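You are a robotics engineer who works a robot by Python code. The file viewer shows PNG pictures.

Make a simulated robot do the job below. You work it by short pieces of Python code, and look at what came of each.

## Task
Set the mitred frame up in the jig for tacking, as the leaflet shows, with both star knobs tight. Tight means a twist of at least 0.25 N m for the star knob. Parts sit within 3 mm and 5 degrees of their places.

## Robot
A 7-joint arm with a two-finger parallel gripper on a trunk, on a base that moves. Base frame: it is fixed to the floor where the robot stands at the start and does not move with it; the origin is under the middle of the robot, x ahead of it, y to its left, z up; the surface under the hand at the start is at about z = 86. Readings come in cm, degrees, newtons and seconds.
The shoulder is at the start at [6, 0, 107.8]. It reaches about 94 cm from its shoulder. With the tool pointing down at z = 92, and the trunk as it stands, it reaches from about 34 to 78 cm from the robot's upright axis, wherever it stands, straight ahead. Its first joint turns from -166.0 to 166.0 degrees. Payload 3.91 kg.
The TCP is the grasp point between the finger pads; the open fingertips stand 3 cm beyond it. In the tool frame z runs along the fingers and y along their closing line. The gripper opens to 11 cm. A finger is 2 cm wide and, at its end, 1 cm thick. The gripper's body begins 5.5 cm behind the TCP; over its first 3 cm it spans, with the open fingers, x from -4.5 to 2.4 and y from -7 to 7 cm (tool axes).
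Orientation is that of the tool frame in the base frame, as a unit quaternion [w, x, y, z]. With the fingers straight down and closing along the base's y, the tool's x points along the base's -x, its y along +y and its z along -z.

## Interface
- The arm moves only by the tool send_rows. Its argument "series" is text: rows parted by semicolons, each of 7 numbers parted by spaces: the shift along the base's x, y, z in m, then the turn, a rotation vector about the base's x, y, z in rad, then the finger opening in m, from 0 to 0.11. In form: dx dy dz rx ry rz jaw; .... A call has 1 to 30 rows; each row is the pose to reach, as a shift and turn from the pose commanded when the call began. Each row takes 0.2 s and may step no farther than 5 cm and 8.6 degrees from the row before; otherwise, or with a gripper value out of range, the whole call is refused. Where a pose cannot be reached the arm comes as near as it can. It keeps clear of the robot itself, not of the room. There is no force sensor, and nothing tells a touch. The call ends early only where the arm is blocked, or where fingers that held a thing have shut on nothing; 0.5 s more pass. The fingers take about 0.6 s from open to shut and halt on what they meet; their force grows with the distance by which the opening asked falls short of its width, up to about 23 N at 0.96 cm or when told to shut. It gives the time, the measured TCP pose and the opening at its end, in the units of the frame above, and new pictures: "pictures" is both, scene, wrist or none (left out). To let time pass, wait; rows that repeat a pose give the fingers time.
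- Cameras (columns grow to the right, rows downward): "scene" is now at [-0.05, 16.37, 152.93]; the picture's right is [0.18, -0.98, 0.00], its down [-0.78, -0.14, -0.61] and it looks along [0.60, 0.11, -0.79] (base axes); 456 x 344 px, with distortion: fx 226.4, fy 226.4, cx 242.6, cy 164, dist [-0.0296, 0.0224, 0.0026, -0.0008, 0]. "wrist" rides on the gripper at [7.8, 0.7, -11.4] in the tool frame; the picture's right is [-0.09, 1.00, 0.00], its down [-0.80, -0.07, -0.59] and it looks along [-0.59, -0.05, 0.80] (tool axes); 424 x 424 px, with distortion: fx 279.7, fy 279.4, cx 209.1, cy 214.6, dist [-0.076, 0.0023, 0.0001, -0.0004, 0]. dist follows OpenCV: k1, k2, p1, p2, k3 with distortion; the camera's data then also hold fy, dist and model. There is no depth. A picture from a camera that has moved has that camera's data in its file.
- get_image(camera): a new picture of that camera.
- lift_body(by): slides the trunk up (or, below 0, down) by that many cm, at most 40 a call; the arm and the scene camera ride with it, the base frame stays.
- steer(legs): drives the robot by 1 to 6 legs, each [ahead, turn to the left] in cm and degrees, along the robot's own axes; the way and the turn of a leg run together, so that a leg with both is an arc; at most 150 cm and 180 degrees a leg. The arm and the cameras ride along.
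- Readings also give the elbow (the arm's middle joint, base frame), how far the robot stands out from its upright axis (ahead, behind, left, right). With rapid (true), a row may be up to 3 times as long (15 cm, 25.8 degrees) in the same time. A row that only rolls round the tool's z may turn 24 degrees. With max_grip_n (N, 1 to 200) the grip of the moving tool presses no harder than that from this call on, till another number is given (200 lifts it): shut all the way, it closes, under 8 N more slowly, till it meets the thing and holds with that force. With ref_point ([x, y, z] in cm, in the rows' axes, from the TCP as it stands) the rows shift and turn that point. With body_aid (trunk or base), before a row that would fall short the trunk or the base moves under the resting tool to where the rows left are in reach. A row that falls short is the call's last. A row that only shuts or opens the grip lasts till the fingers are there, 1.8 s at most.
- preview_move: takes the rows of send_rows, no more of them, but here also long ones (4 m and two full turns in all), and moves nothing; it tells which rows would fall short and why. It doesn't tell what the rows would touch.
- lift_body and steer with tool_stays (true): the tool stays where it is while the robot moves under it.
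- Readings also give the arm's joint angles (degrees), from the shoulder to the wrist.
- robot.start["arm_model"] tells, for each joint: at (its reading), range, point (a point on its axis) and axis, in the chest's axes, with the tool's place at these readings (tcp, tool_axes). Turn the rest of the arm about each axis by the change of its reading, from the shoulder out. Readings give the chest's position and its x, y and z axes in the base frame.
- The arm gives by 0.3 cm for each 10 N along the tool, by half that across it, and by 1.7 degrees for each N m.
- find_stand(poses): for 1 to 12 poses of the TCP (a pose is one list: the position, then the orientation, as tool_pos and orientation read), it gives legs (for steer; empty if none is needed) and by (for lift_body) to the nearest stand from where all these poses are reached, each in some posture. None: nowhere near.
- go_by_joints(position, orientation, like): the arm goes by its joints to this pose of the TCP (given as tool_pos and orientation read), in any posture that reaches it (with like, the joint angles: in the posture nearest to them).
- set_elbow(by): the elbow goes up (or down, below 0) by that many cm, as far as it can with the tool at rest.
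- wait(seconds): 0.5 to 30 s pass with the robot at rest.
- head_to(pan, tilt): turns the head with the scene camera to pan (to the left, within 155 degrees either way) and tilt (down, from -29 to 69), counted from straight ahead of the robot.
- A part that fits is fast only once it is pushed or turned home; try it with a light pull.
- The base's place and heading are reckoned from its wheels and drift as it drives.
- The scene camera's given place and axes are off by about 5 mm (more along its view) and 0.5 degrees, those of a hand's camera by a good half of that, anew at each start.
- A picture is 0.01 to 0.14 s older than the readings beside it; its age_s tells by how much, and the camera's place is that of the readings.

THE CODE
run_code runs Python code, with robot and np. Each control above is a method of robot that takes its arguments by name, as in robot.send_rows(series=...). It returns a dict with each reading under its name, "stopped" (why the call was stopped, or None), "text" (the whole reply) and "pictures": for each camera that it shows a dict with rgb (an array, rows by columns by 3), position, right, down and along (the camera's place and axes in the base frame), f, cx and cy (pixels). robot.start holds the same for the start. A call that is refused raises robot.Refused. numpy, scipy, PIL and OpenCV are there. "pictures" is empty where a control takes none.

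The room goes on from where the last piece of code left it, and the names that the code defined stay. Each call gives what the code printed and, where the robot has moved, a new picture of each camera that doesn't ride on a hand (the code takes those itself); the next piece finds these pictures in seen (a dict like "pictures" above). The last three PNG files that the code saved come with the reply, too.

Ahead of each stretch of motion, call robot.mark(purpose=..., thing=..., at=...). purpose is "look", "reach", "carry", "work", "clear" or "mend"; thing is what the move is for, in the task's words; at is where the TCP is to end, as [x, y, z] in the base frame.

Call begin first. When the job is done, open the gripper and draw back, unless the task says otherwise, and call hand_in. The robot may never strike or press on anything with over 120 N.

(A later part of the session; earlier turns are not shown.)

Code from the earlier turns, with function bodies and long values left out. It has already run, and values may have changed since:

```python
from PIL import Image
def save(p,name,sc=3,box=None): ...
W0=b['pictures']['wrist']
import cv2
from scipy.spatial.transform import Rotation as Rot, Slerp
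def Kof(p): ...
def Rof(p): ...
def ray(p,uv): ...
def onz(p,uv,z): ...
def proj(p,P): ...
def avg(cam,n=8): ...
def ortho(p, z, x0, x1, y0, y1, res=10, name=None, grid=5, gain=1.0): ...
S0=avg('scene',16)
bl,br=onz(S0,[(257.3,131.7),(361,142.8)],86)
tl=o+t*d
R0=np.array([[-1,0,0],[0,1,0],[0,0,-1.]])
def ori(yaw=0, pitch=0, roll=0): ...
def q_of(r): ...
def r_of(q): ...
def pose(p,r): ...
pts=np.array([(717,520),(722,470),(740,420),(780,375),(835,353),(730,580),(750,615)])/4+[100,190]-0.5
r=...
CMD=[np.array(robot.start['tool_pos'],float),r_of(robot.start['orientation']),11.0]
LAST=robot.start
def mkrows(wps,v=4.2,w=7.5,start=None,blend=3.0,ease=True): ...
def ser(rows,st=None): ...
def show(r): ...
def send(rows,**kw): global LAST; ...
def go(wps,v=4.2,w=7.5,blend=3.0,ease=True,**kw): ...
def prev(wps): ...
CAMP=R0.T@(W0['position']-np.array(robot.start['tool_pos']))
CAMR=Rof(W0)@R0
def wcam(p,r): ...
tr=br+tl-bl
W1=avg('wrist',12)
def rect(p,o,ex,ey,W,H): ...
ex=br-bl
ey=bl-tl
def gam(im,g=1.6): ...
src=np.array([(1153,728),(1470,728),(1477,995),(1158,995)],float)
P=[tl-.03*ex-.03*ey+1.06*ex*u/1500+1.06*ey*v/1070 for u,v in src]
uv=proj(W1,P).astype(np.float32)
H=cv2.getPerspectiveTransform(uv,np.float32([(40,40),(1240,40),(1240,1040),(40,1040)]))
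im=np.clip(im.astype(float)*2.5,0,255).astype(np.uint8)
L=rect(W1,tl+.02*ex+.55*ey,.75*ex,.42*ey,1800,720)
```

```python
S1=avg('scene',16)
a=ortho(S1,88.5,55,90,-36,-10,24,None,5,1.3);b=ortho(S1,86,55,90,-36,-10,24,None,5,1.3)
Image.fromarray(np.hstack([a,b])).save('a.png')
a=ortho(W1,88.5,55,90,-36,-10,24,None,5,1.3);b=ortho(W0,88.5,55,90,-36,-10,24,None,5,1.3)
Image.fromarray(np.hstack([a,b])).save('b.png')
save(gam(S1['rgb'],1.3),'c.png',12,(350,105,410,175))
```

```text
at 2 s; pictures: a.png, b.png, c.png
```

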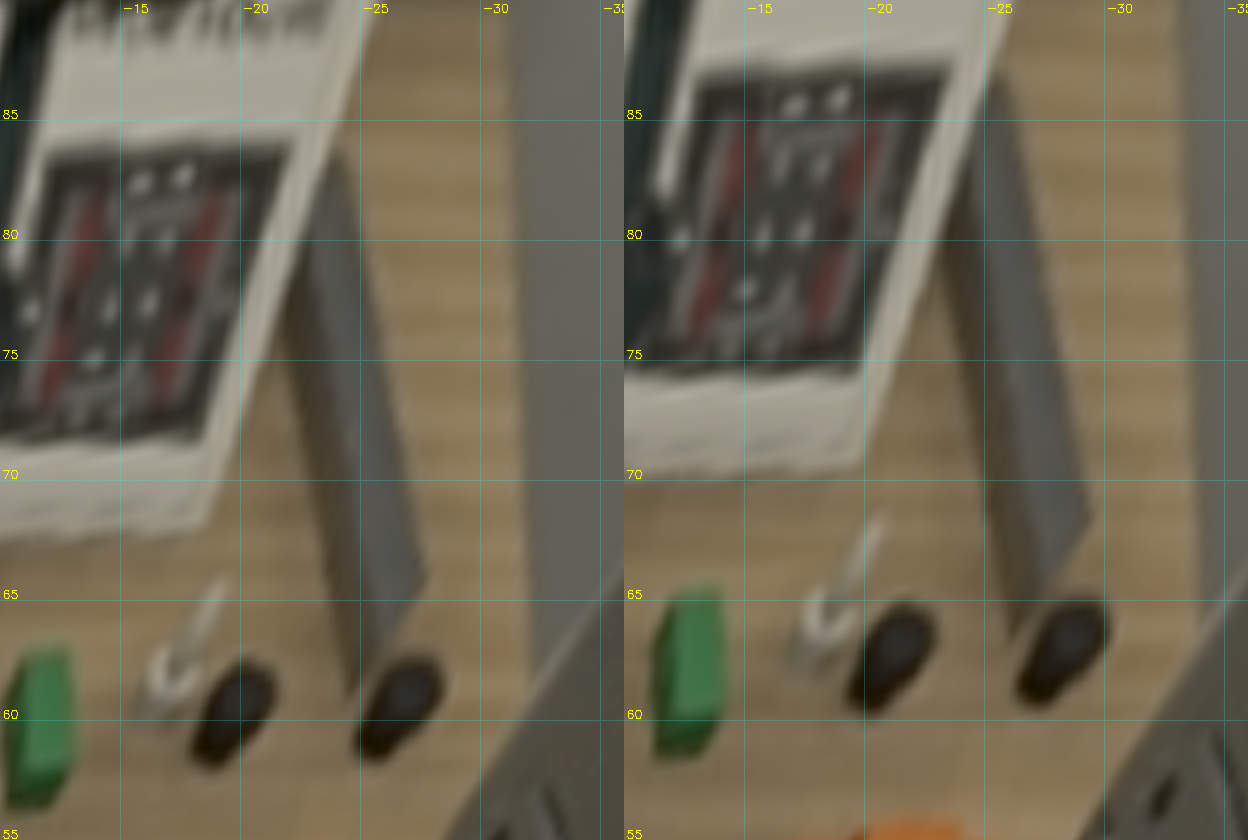

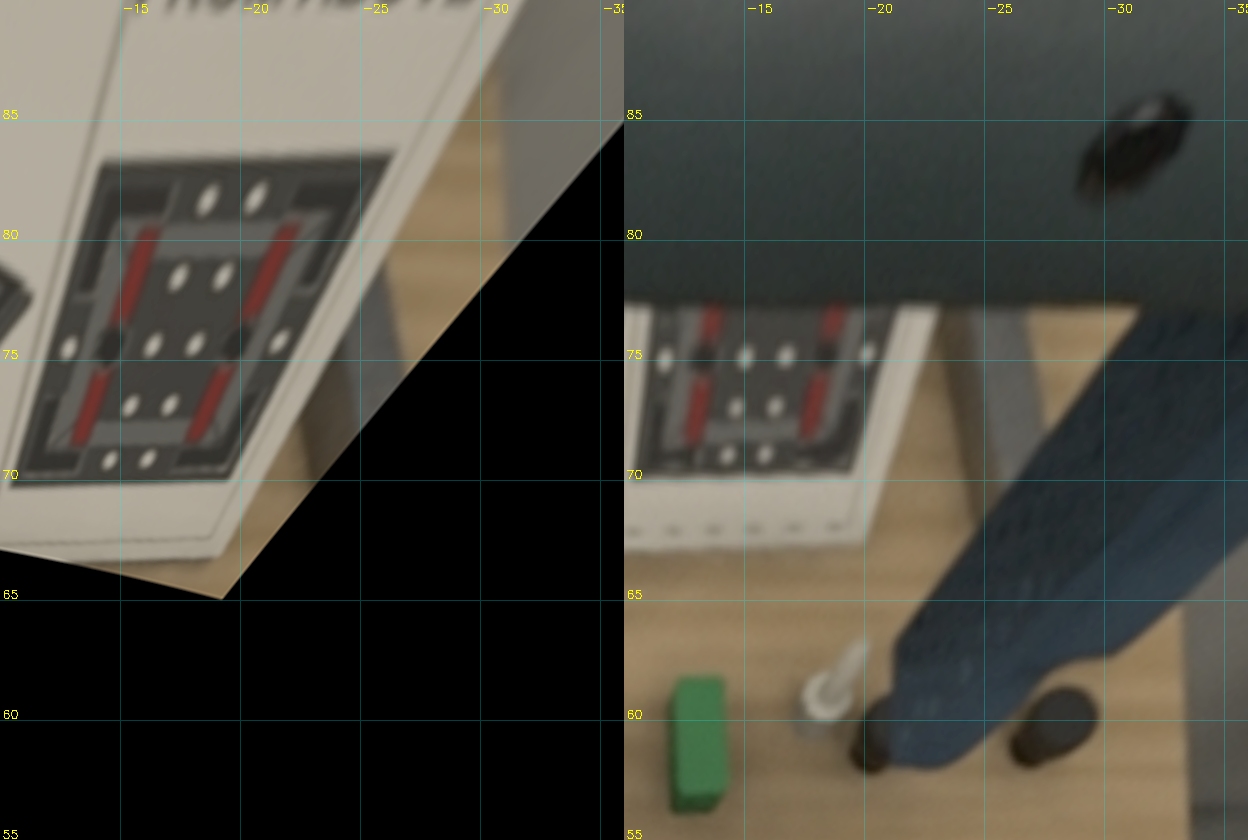

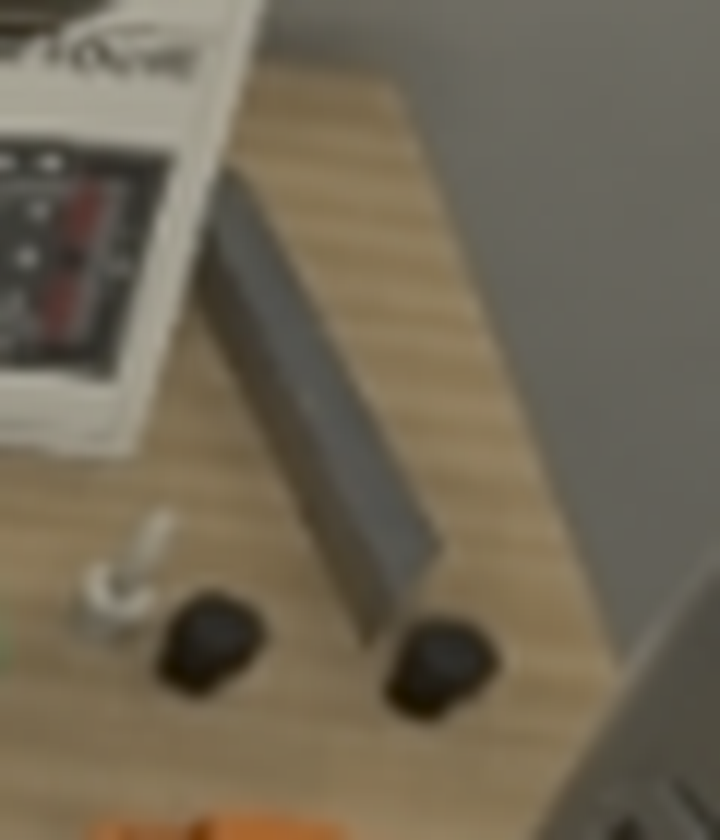

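```python
VIEWS=[]
STAND=0
def snap(tag,n=8):
    p=avg('wrist',n);r=LAST
    p['tp']=np.array(r['tool_pos'],float);p['tr']=r_of(r['orientation']);p['w']=r['width'];p['tag']=tag;p['stand']=STAND;p['q']=r['joint angles'];VIEWS.append(p);return p
def axis(r): return r.as_matrix()[:,2]
rg=ori(11.5,28);G=np.array([73.5,-25.9,89.6])
pre=G-9*axis(rg)
prev([(pre,rg),(G,rg)])
robot.mark(purpose='reach',thing='long mitred tube',at=G.tolist())
go([((65,-22,105),ori(9,32),5.5),(pre,rg,4.2)])
W=snap('T2pre')
save(gam(W['rgb'],1.3)[::-1,::-1],'w.png',2.5)
a=ortho(W,88.5,55,90,-36,-14,28,None,5,1.3);b=ortho(W,86,55,90,-36,-14,28,None,5,1.3)
Image.fromarray(np.hstack([a,b])).save('a.png')
```

```text
every row is in reach
t 4.7 pos [69.36, -26.96, 97.74] err [ 0.   -0.22  0.19] rerr [-0.18 -0.06  0.17] w 4.11 q [42.8, 47.7, 24.6, 77.7, -0.3, 35.2, -40.6]
at 5 s; pictures: scene, w.png, a.png
```

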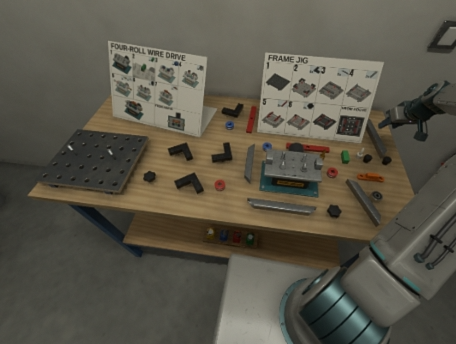

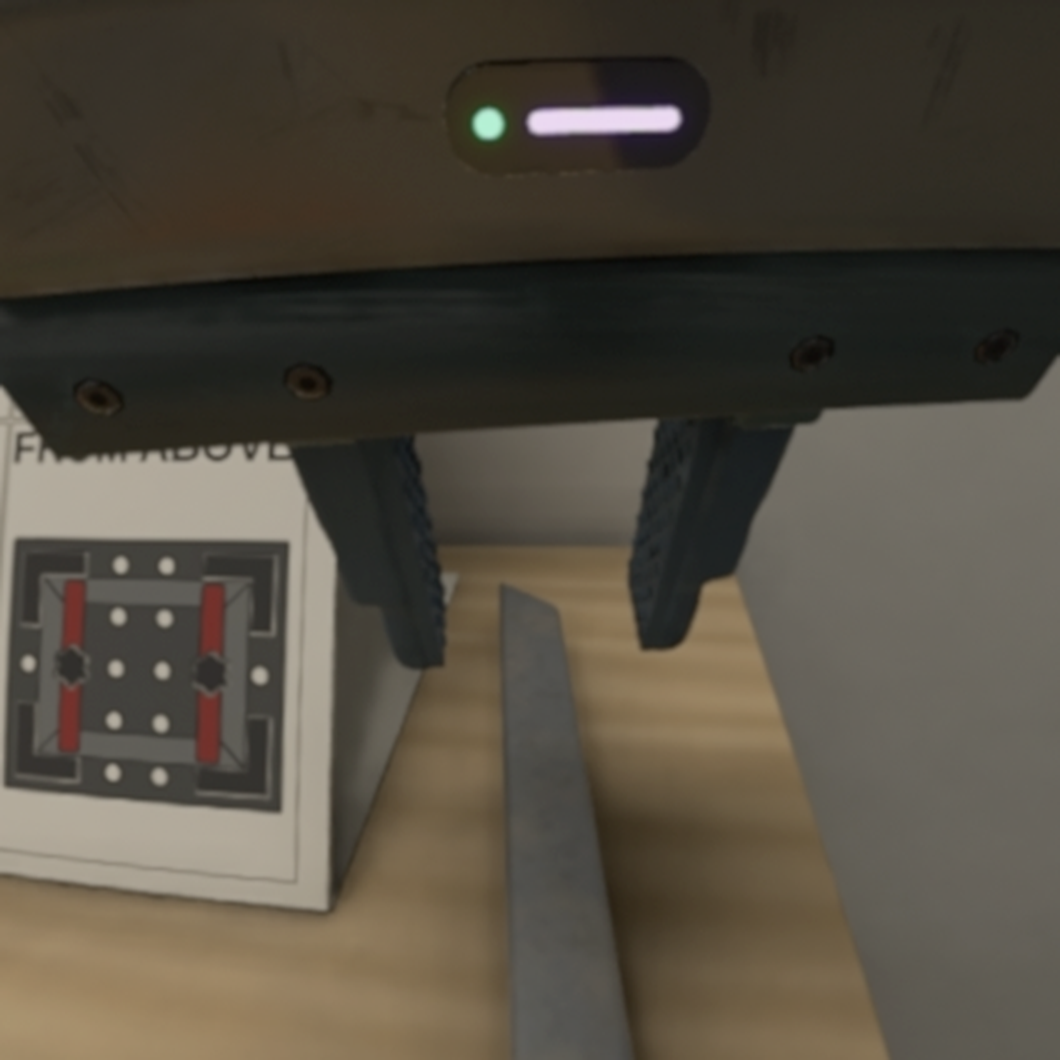

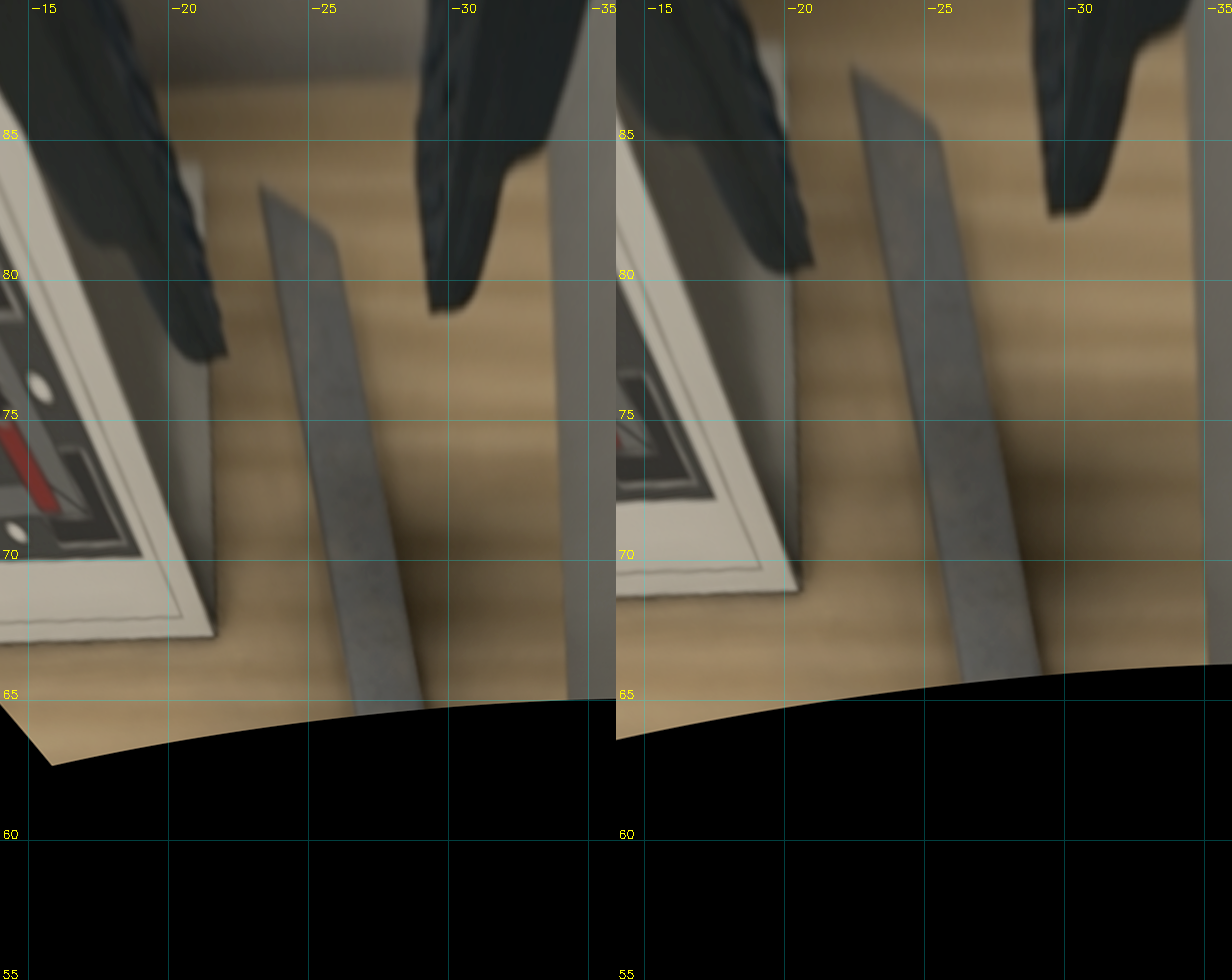

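```python
def tool2w(p,P): return p['tp']+np.array(P,float).reshape(-1,3)@p['tr'].as_matrix().T
def overlay(p,segs,name=None,sc=4,box=(0,0,424,260),g=1.6,pts=None,col=(0,255,0)):
    im=np.array(Image.fromarray(gam(p['rgb'],g)).crop(box).resize((int((box[2]-box[0])*sc),int((box[3]-box[1])*sc)),Image.BICUBIC))
    f=lambda uv:((uv-np.array(box[:2])+.5)*sc-.5)
    for a,b in segs:
        uv=proj(p,np.linspace(a,b,8))
        if uv.min()<-5000: continue
        cv2.polylines(im,[np.round(f(uv)*16).astype(np.int32)],False,col,1,cv2.LINE_AA,4)
    if pts is not None:
        for u in pts: cv2.circle(im,tuple(np.round(f(np.array(u))*16).astype(int)),24,(255,0,0),-1,cv2.LINE_AA,4)
    if name: Image.fromarray(im).save(name)
    return im
def fsegs(p,w):
    S=[]
    for s in(-1,1):
        c=tool2w(p,[(1,s*w/2,-2),(1,s*w/2,3),(-1,s*w/2,3),(-1,s*w/2,-2),(1,s*(w/2+1),3)])
        S+=[(c[0],c[1]),(c[1],c[2]),(c[2],c[3]),(c[1],c[4])]
    return S
overlay(W,fsegs(W,4.11),'a.png',6,(90,130,320,270),2.0)
W0['tp']=np.array(robot.start['tool_pos']);W0['tr']=r_of(robot.start['orientation'])
overlay(W0,fsegs(W0,11),'b.png',4,(0,120,424,280),2.0)
# plan panel, rectified by its hole dots
g=cv2.cvtColor(W['rgb'],cv2.COLOR_RGB2GRAY).astype(float)
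dots={(-2.5,10):(120,565),(2.5,10):(166,566),(-2.5,5):(119,616),(2.5,5):(165,618),(-2.5,0):(116,668),(2.5,0):(163,671),(-2.5,-5):(114,720),(2.5,-5):(161,723),(-2.5,-10):(113,772),(2.5,-10):(160,776),(-12.5,0):(28,663),(12.5,0):(260,676)}
A=[];B=[]
for k,(u,v) in dots.items():
    u=423.5-u/2.5;v=423.5-v/2.5;i,j=int(round(v)),int(round(u));w=g[i-5:i+6,j-5:j+6];w=np.clip(w-(w.max()+w.min())/2,0,None);yy,xx=np.mgrid[-5:6,-5:6]
    A.append((j+(w*xx).sum()/w.sum(),i+(w*yy).sum()/w.sum()));B.append((640+40*k[0],540-40*k[1]))
An=cv2.undistortPoints(np.array(A).reshape(-1,1,2),Kof(W),W['dist']).reshape(-1,2)
H,_=cv2.findHomography(np.array(B,float),An)
U,V=np.meshgrid(np.arange(1280.),np.arange(1080.));n=np.c_[U.ravel(),V.ravel(),np.ones(U.size)]@H.T;n/=n[:,2:]
uv=proj(W,W['position']+10*n@Rof(W)).astype(np.float32)
im=cv2.remap(W['rgb'],uv[:,0].reshape(U.shape),uv[:,1].reshape(U.shape),cv2.INTER_LANCZOS4);PLAN=im
Image.fromarray(np.clip(im*2.,0,255).astype(np.uint8)).save('c.png')
```

```text
at 5 s; pictures: a.png, b.png, c.png
```

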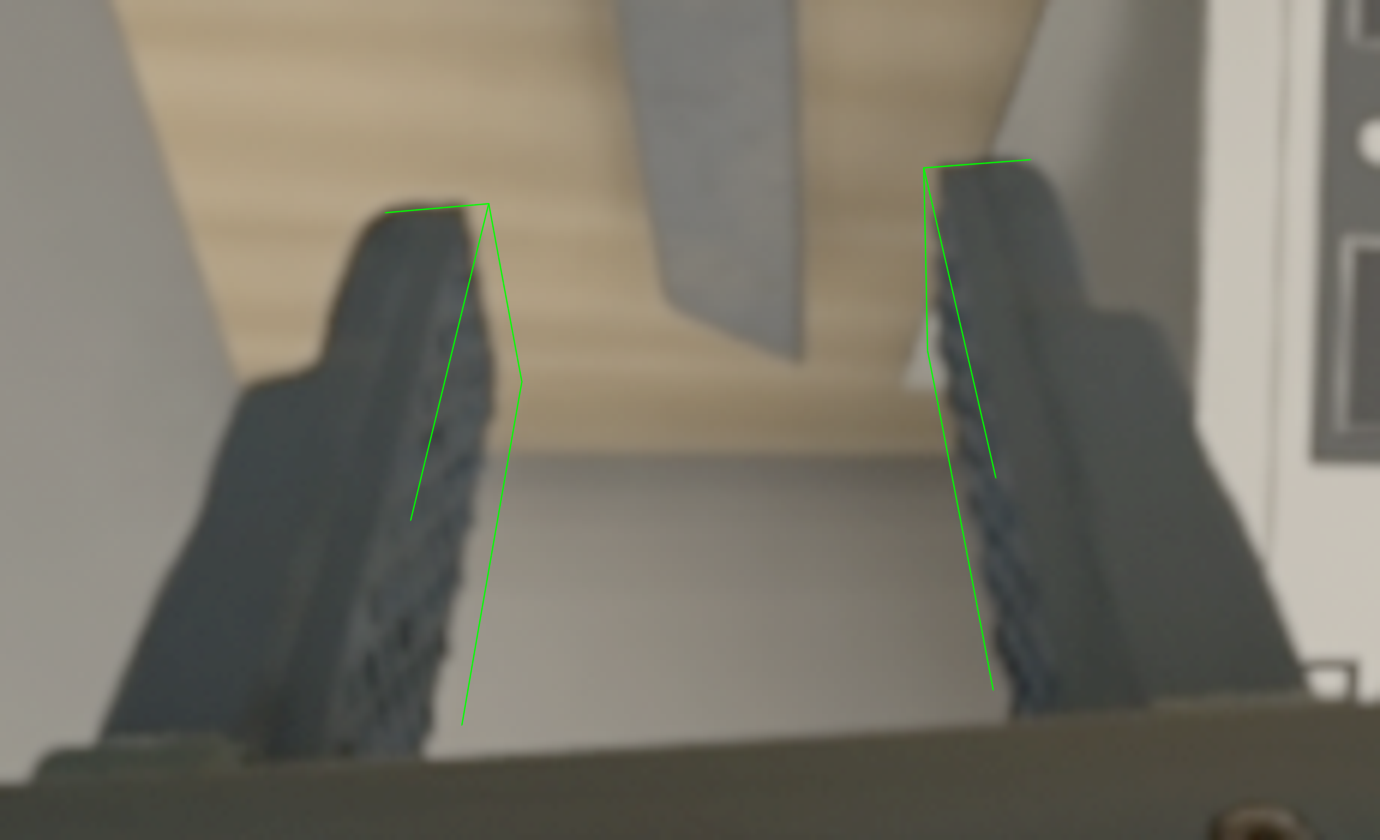

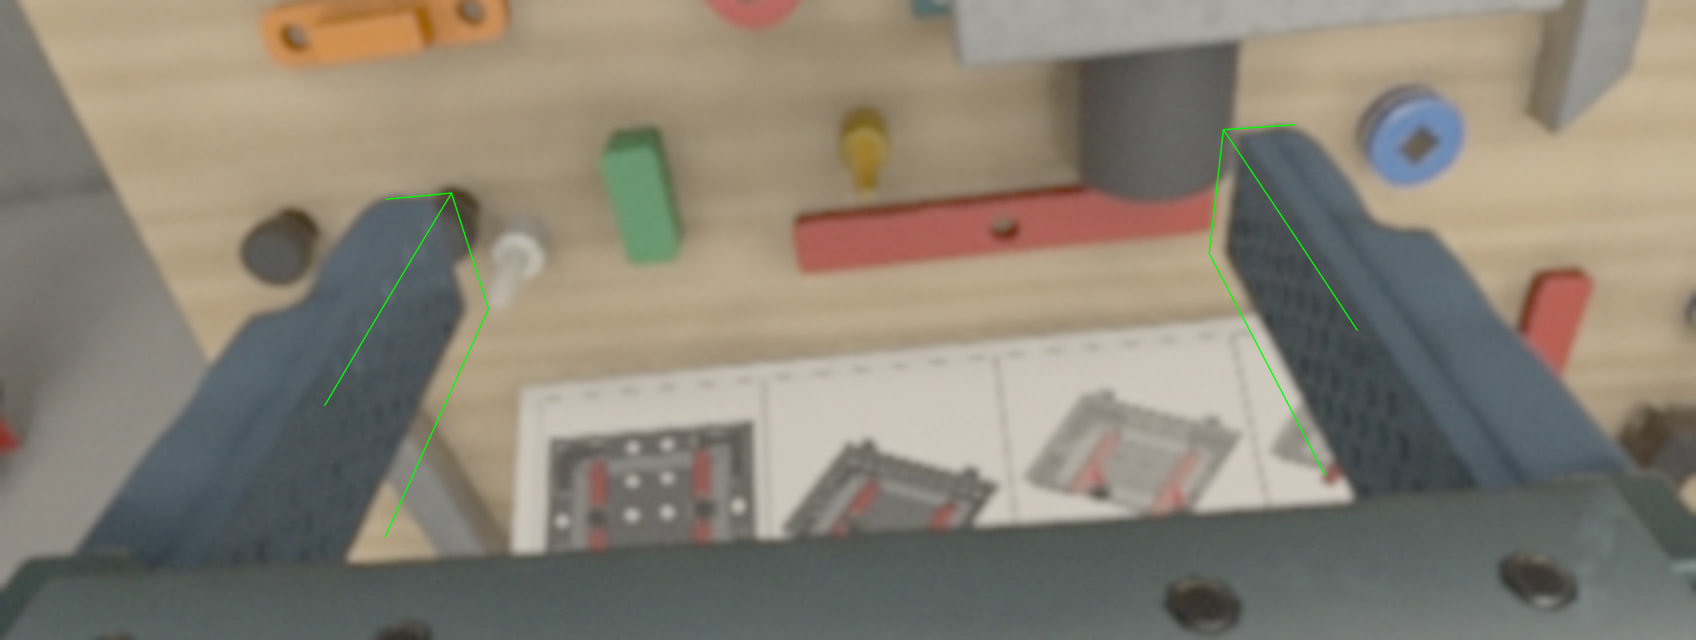

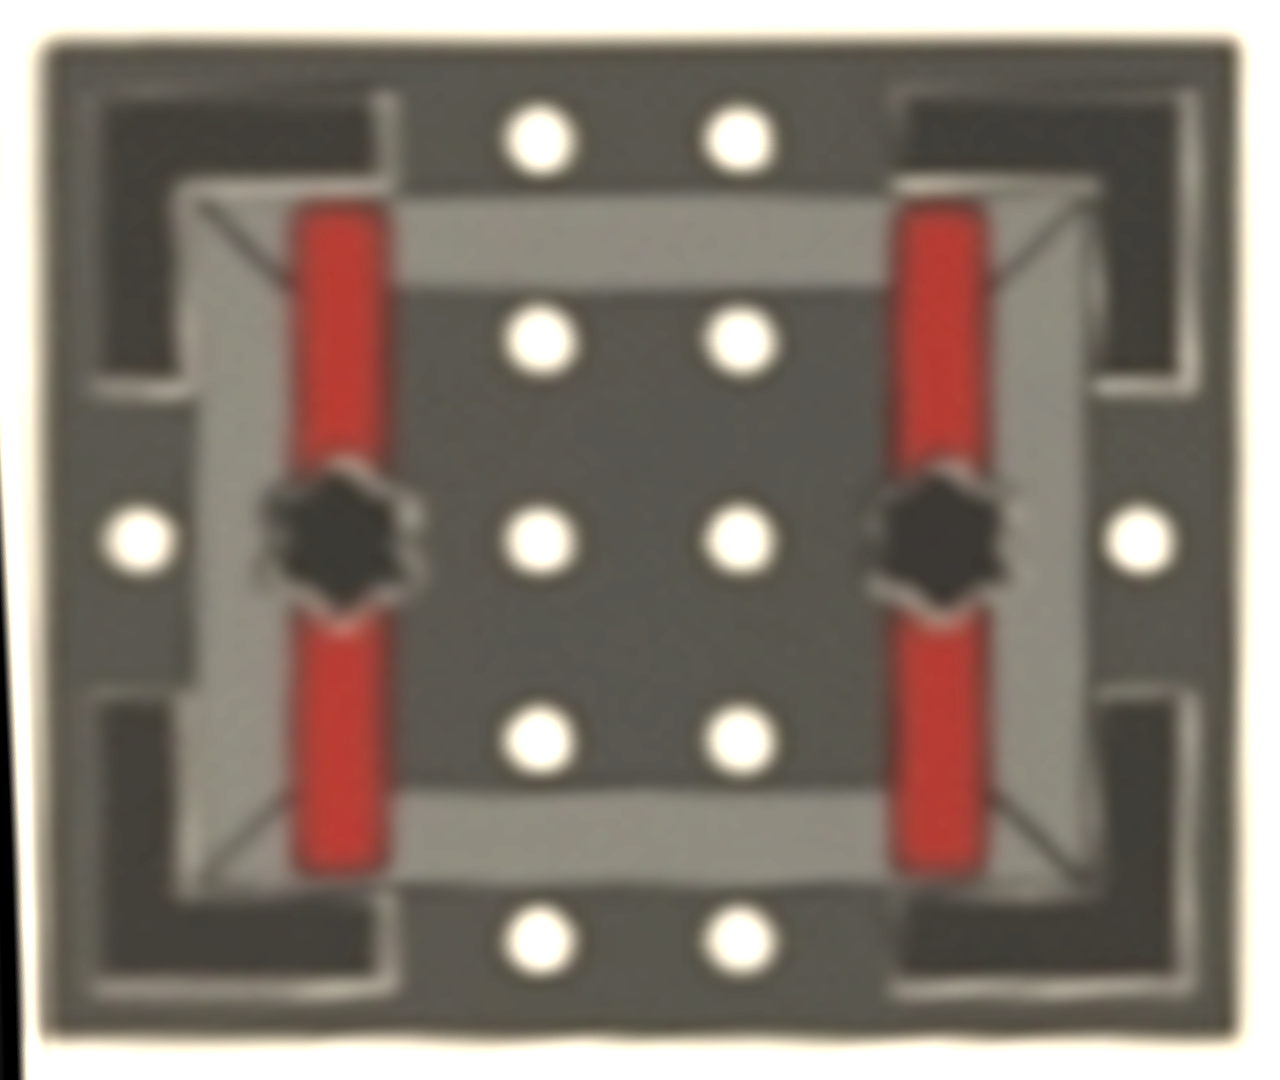

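```python
def sync():
    # count the commanded pose in the coordinates of the readings (free air only)
    CMD[0]=np.array(LAST['tool_pos'],float);CMD[1]=r_of(LAST['orientation'])
sync()
rg=ori(10.3,28);G=np.array([72.3,-26.45,89.8])
robot.mark(purpose='reach',thing='long mitred tube',at=G.tolist())
go([(G,rg,4.2)],v=2.5)
W=snap('T2at')
send([(CMD[0],CMD[1],0)])
Wb=snap('T2grip')
Image.fromarray(np.vstack([overlay(W,[],sc=3),overlay(Wb,[],sc=3)])).save('a.png')
```

```text
t 6.1 pos [72.22, -26.15, 89.65] err [-0.08  0.3  -0.15] rerr [ 0.08  0.13 -0.23] w 4.11 q [38.3, 57.2, 21.7, 72.8, -1.3, 29.8, -38.7]  
t 6.7 pos [72.17, -26.18, 89.61] err [-0.13  0.27 -0.19] rerr [ 0.08  0.13 -0.23] w 2.45 q [38.4, 57.1, 21.7, 73.0, -1.3, 29.8, -38.7]
at 7 s; pictures: scene, a.png
```

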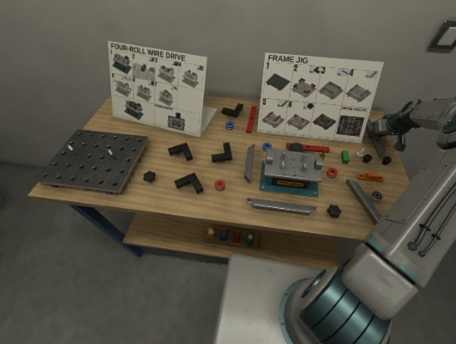

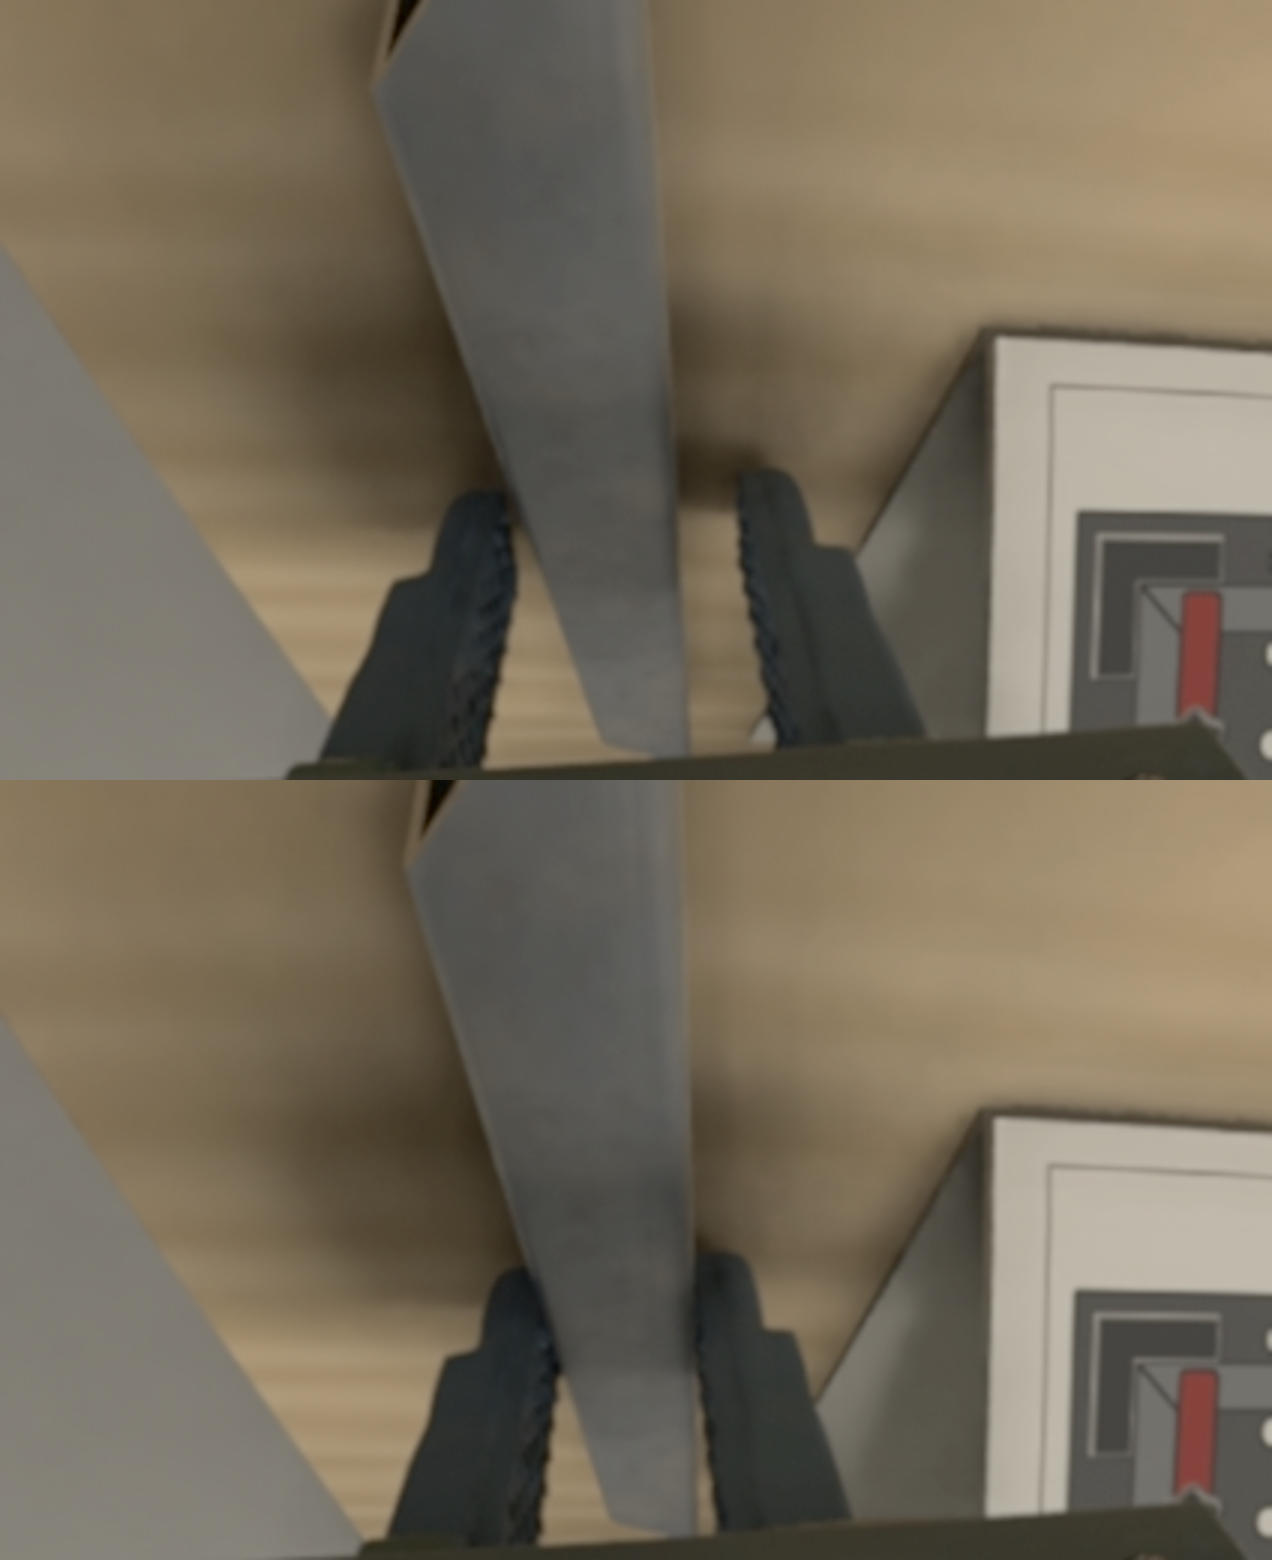

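```python
CMD[0]=CMD[0]-np.array([0,-.22,.19]);CMD[1]=Rot.from_rotvec(np.radians([.18,.06,-.17]))*CMD[1]
T2z=CMD[0][2]
robot.mark(purpose='carry',thing='long mitred tube',at=[47,-6,108])
go([(CMD[0]+[-.5,-.6,6],None,0,3),((62,-25,104),ori(12,28),0),((47,-6,108),ori(25,28),0)])
W=snap('T2carry')
S2=avg('scene',12)
robot.mark(purpose='look',thing='floor beside the bench',at=[47,-6,108])
r=robot.head_to(pan=125,tilt=65);print(r['text'])
H1=avg('scene',6)
save(gam(H1['rgb'],1.3),'a.png',2.5);overlay(W,[],'b.png',2)
```

```text
t 8.2 pos [63.1, -24.66, 103.35] err [ 16.1  -18.66  -4.65] rerr [  0.07  -0.4  -13.05] w 0.04 q [49.2, 35.1, 28.5, 91.9, 3.5, 34.2, -42.9] STOP stopped in row 6: the held thing left the tool; the commanded pose is now the measured one
time: 8.2
tool_pos: [63.1, -24.66, 103.35]
orientation: [0.244, -0.101, 0.964, 0.025]
width: 0.04
joint angles: [49.2, 35.1, 28.5, 91.9, 3.5, 34.2, -42.9]
elbow: [23.23, -17.46, 137.03]
joints allow a turn about the tool's z of: [250.0, -170.0]
trunk travel left (down, up): [-52.3, 8.7]
robot x, y, heading: [-0.17, 0.31, -0.0]
stands out: [65.4, 25.0, 25.8, 32.5]
chest position: [-0.08, -0.02, 107.89]
chest axes: [[1.0, 0.0, 0.0006], [0.0, 1.0, 0.0], [-0.0006, 0.0, 1.0]]
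head pan, tilt: [10.2, 52.1]
stopped in row 6: the held thing left the tool; the commanded pose is now the measured one
Traceback (most recent call last):
  File "code11", line 5, in <module>
    go([(CMD[0]+[-.5,-.6,6],None,0,3),((62,-25,104),ori(12,28),0),((47,-6,108),ori(25,28),0)])
    ~~^^^^^^^^^^^^^^^^^^^^^^^^^^^^^^^^^^^^^^^^^^^^^^^^^^^^^^^^^^^^^^^^^^^^^^^^^^^^^^^^^^^^^^^^
  File "code4", line 41, in go
    def go(wps,v=4.2,w=7.5,blend=3.0,ease=True,**kw): return send(mkrows(wps,v,w,blend=blend,ease=ease),**kw)
                                                             ~~~~^^^^^^^^^^^^^^^^^^^^^^^^^^^^^^^^^^^^^^^^^^^^
  File "code4", line 39, in send
    show(r);print(r['text']);CMD[0]=np.array(r['tool_pos'],float);CMD[1]=r_of(r['orientation']);raise RuntimeError('stopped')
                                                                                                ^^^^^^^^^^^^^^^^^^^^^^^^^^^^^
RuntimeError: stopped
at 8 s; pictures: scene
```

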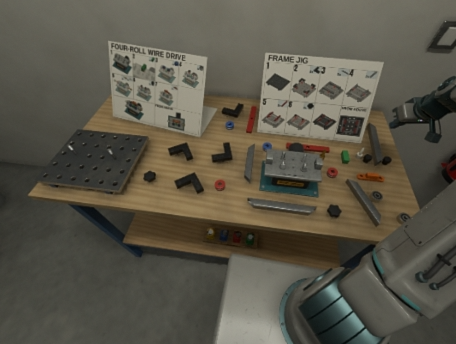

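```python
W=snap('T2drop');S2=avg('scene',12)
save(gam(W['rgb'],1.3)[::-1,::-1],'w.png',2.5)
a=ortho(S1,87,45,90,-38,-8,22,None,5,1.3);b=ortho(S2,87,45,90,-38,-8,22,None,5,1.3)
Image.fromarray(np.hstack([a,b])).save('a.png')
a=ortho(W,88.5,50,90,-38,-12,24,None,5,1.3);b=ortho(Wb,88.5,50,90,-38,-12,24,None,5,1.3)
Image.fromarray(np.hstack([a,b])).save('b.png')
```

```text
at 8 s; pictures: w.png, a.png, b.png
```

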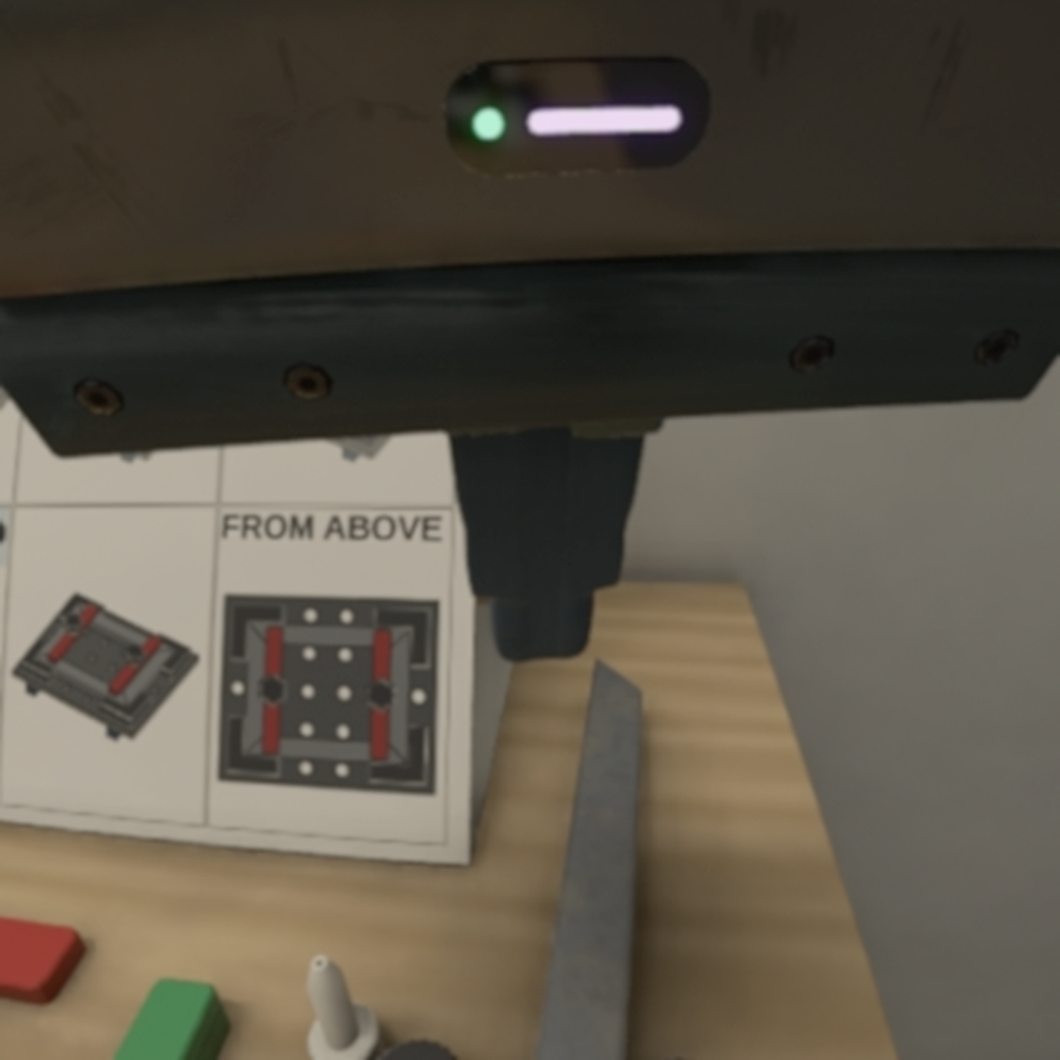

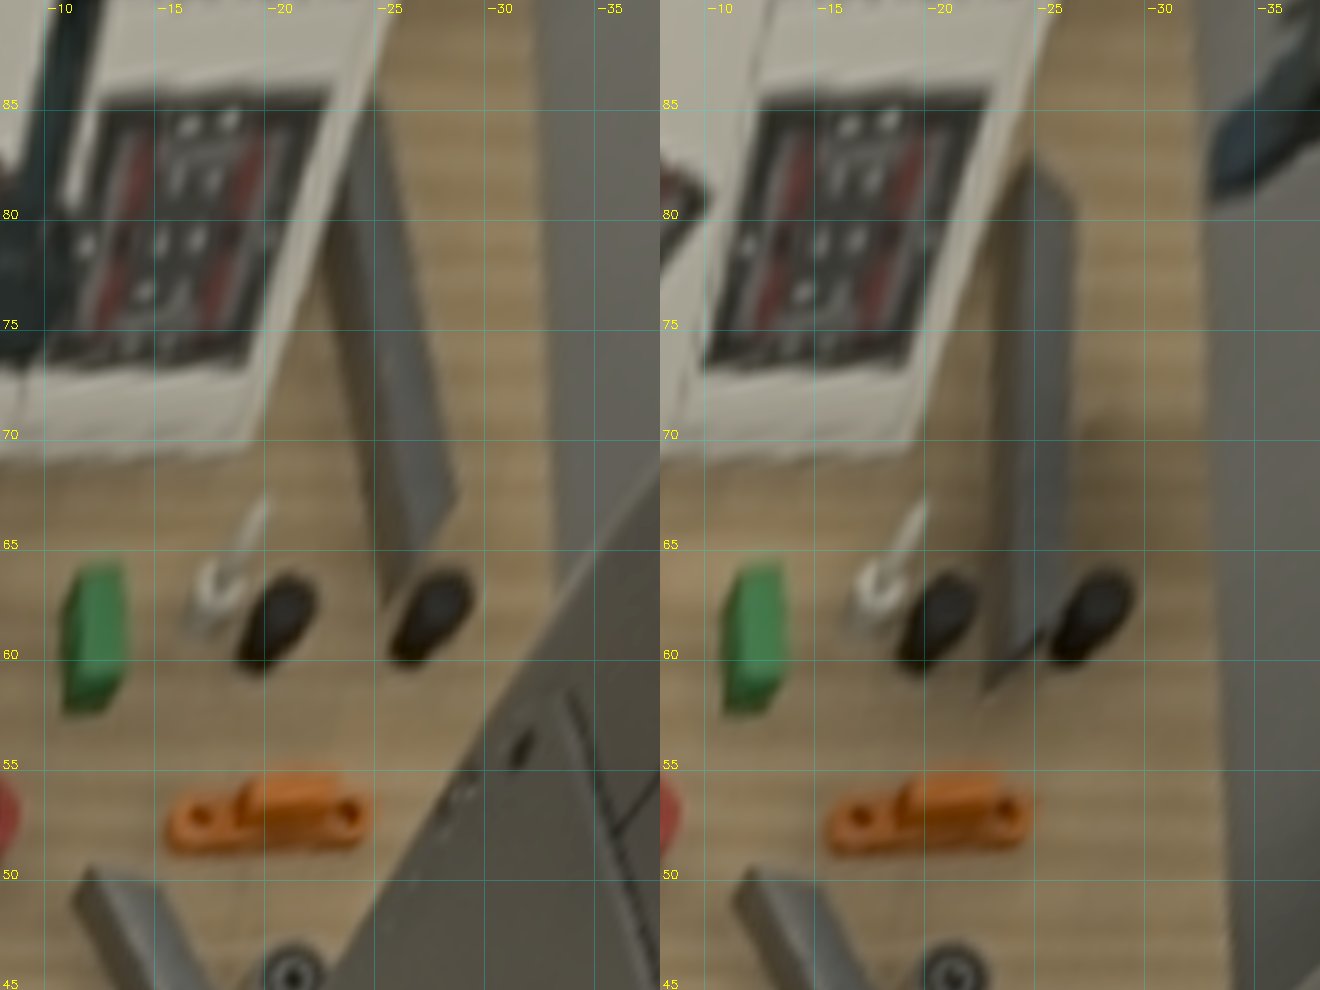

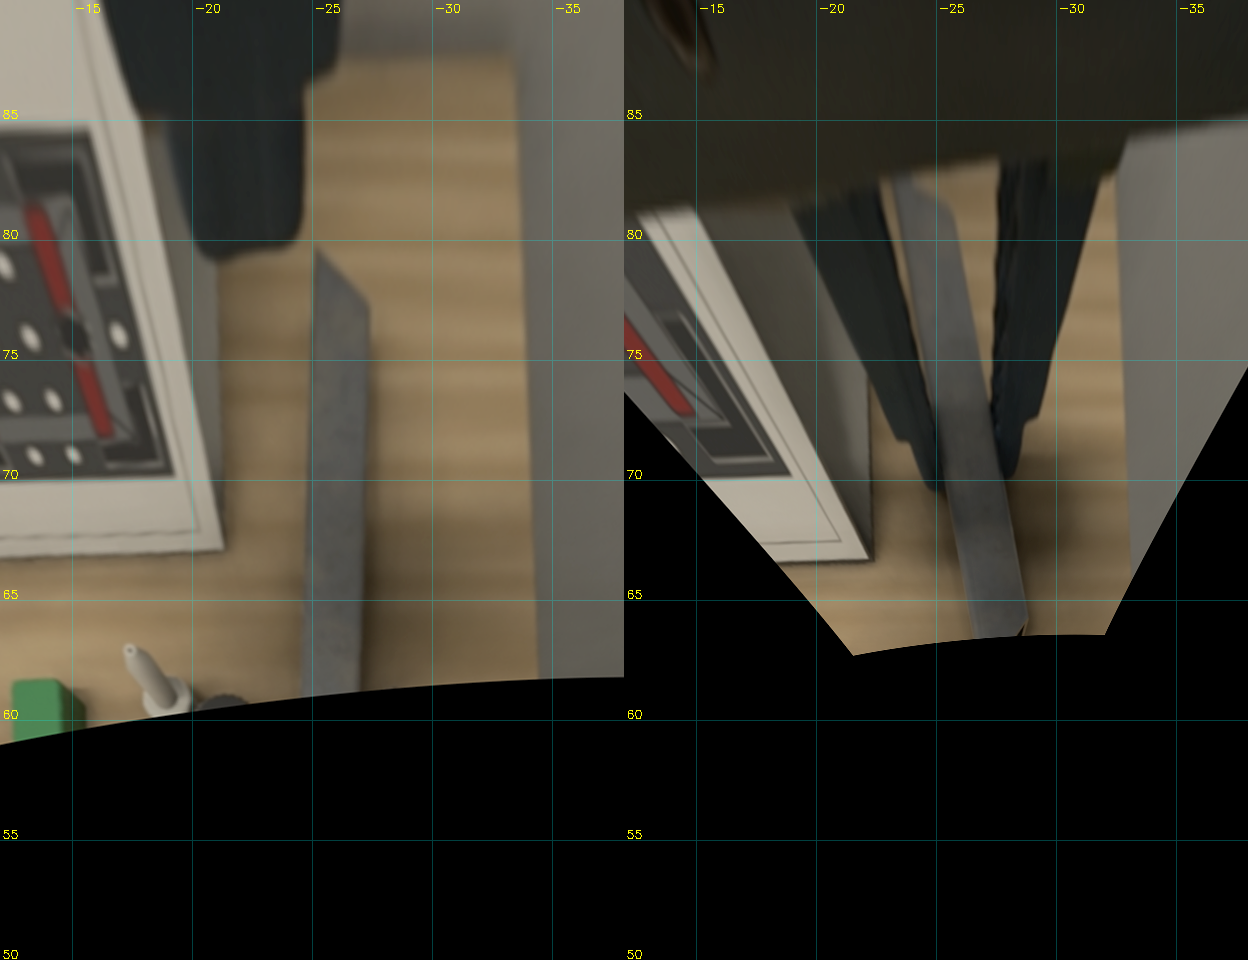

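```python
rg=ori(-1.6,15);G=np.array([68.1,-26.0,89.55])
robot.mark(purpose='mend',thing='long mitred tube',at=G.tolist())
go([(G+[-1,0,5.5],rg,4.2)],v=3)
W=snap('T2pre2')
save(gam(W['rgb'],1.3)[::-1,::-1],'w.png',2)
ortho(W,88.5,55,85,-36,-16,34,'a.png',1,1.3);
```

```text
t 9.6 pos [67.29, -26.16, 95.19] err [ 0.19 -0.16  0.14] rerr [-0.03  0.05  0.09] w 4.16 q [31.7, 47.5, 11.5, 76.3, -3.9, 43.0, -20.9]
at 10 s; pictures: scene, w.png, a.png
```

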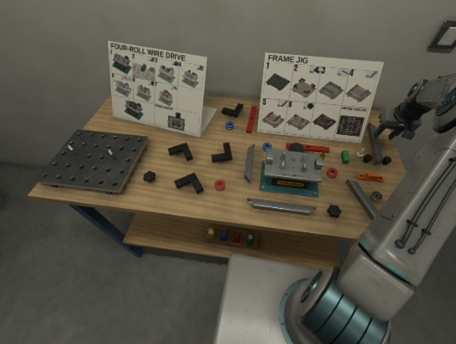

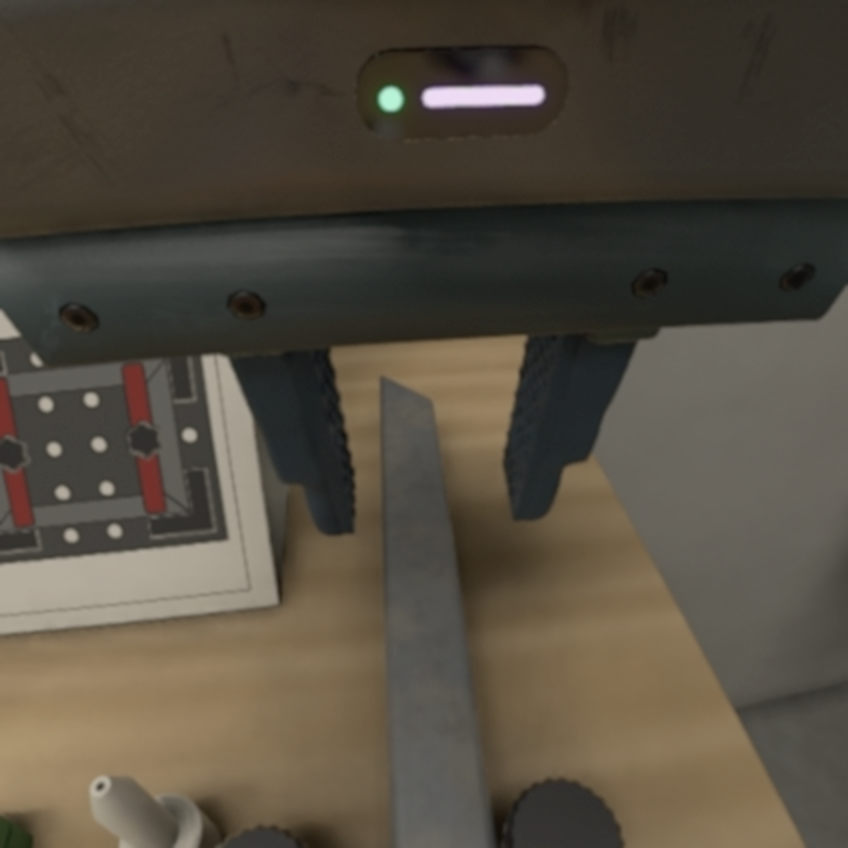

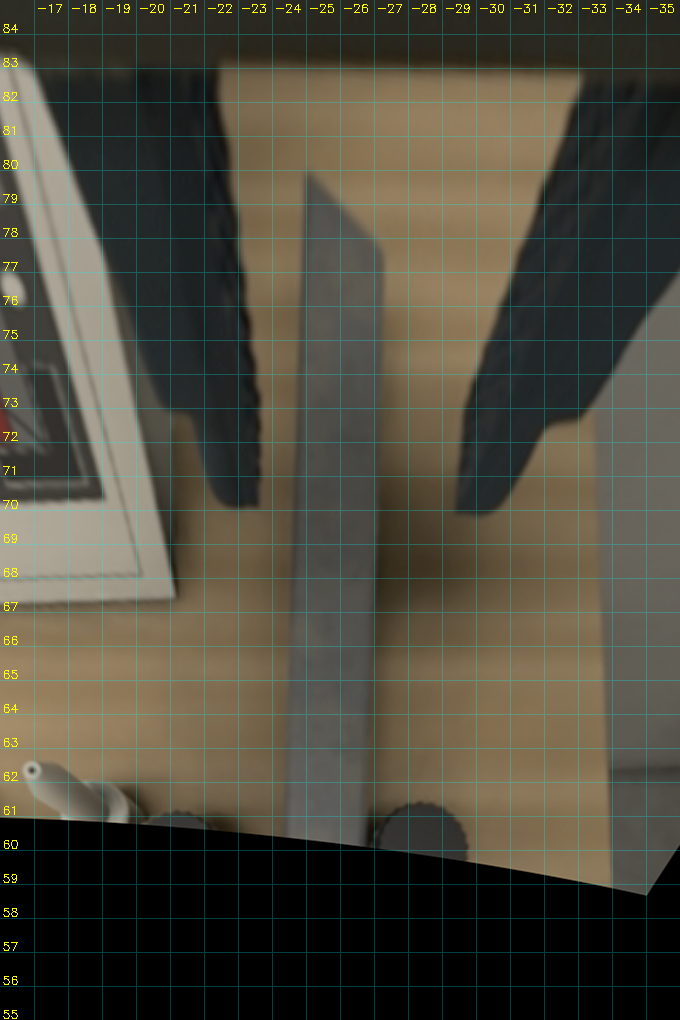

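```python
G=np.array([68.15,-25.8,89.5])
go([(G,ori(-1.7,15),4.2)],v=2)
Wa=snap('T2at2')
send([(CMD[0],CMD[1],0)])
Wb=snap('T2grip2')
go([(G+[0,0,1.5],None,0)],v=0.6)
Wc=snap('T2lift2')
Image.fromarray(np.vstack([overlay(Wb,[],sc=3),overlay(Wc,[],sc=3)])).save('a.png')
```

```text
t 11.0 pos [68.17, -26.09, 89.46] err [ 0.02 -0.29 -0.04] rerr [ 0.06 -0.18  0.32] w 4.16 q [30.7, 53.1, 10.8, 75.5, -4.3, 38.1, -20.7]  
t 11.6 pos [68.14, -26.05, 89.46] err [-0.01 -0.25 -0.04] rerr [-0.03 -0.06  0.19] w 2.49 q [30.7, 53.1, 10.8, 75.6, -4.3, 38.0, -20.7]  
t 12.7 pos [68.2, -25.87, 90.91] err [ 0.05 -0.07 -0.09] rerr [-0.03 -0.06  0.19] w 2.49 q [30.8, 51.8, 10.9, 75.3, -4.2, 39.7, -20.7]
at 13 s; pictures: scene, a.png
```

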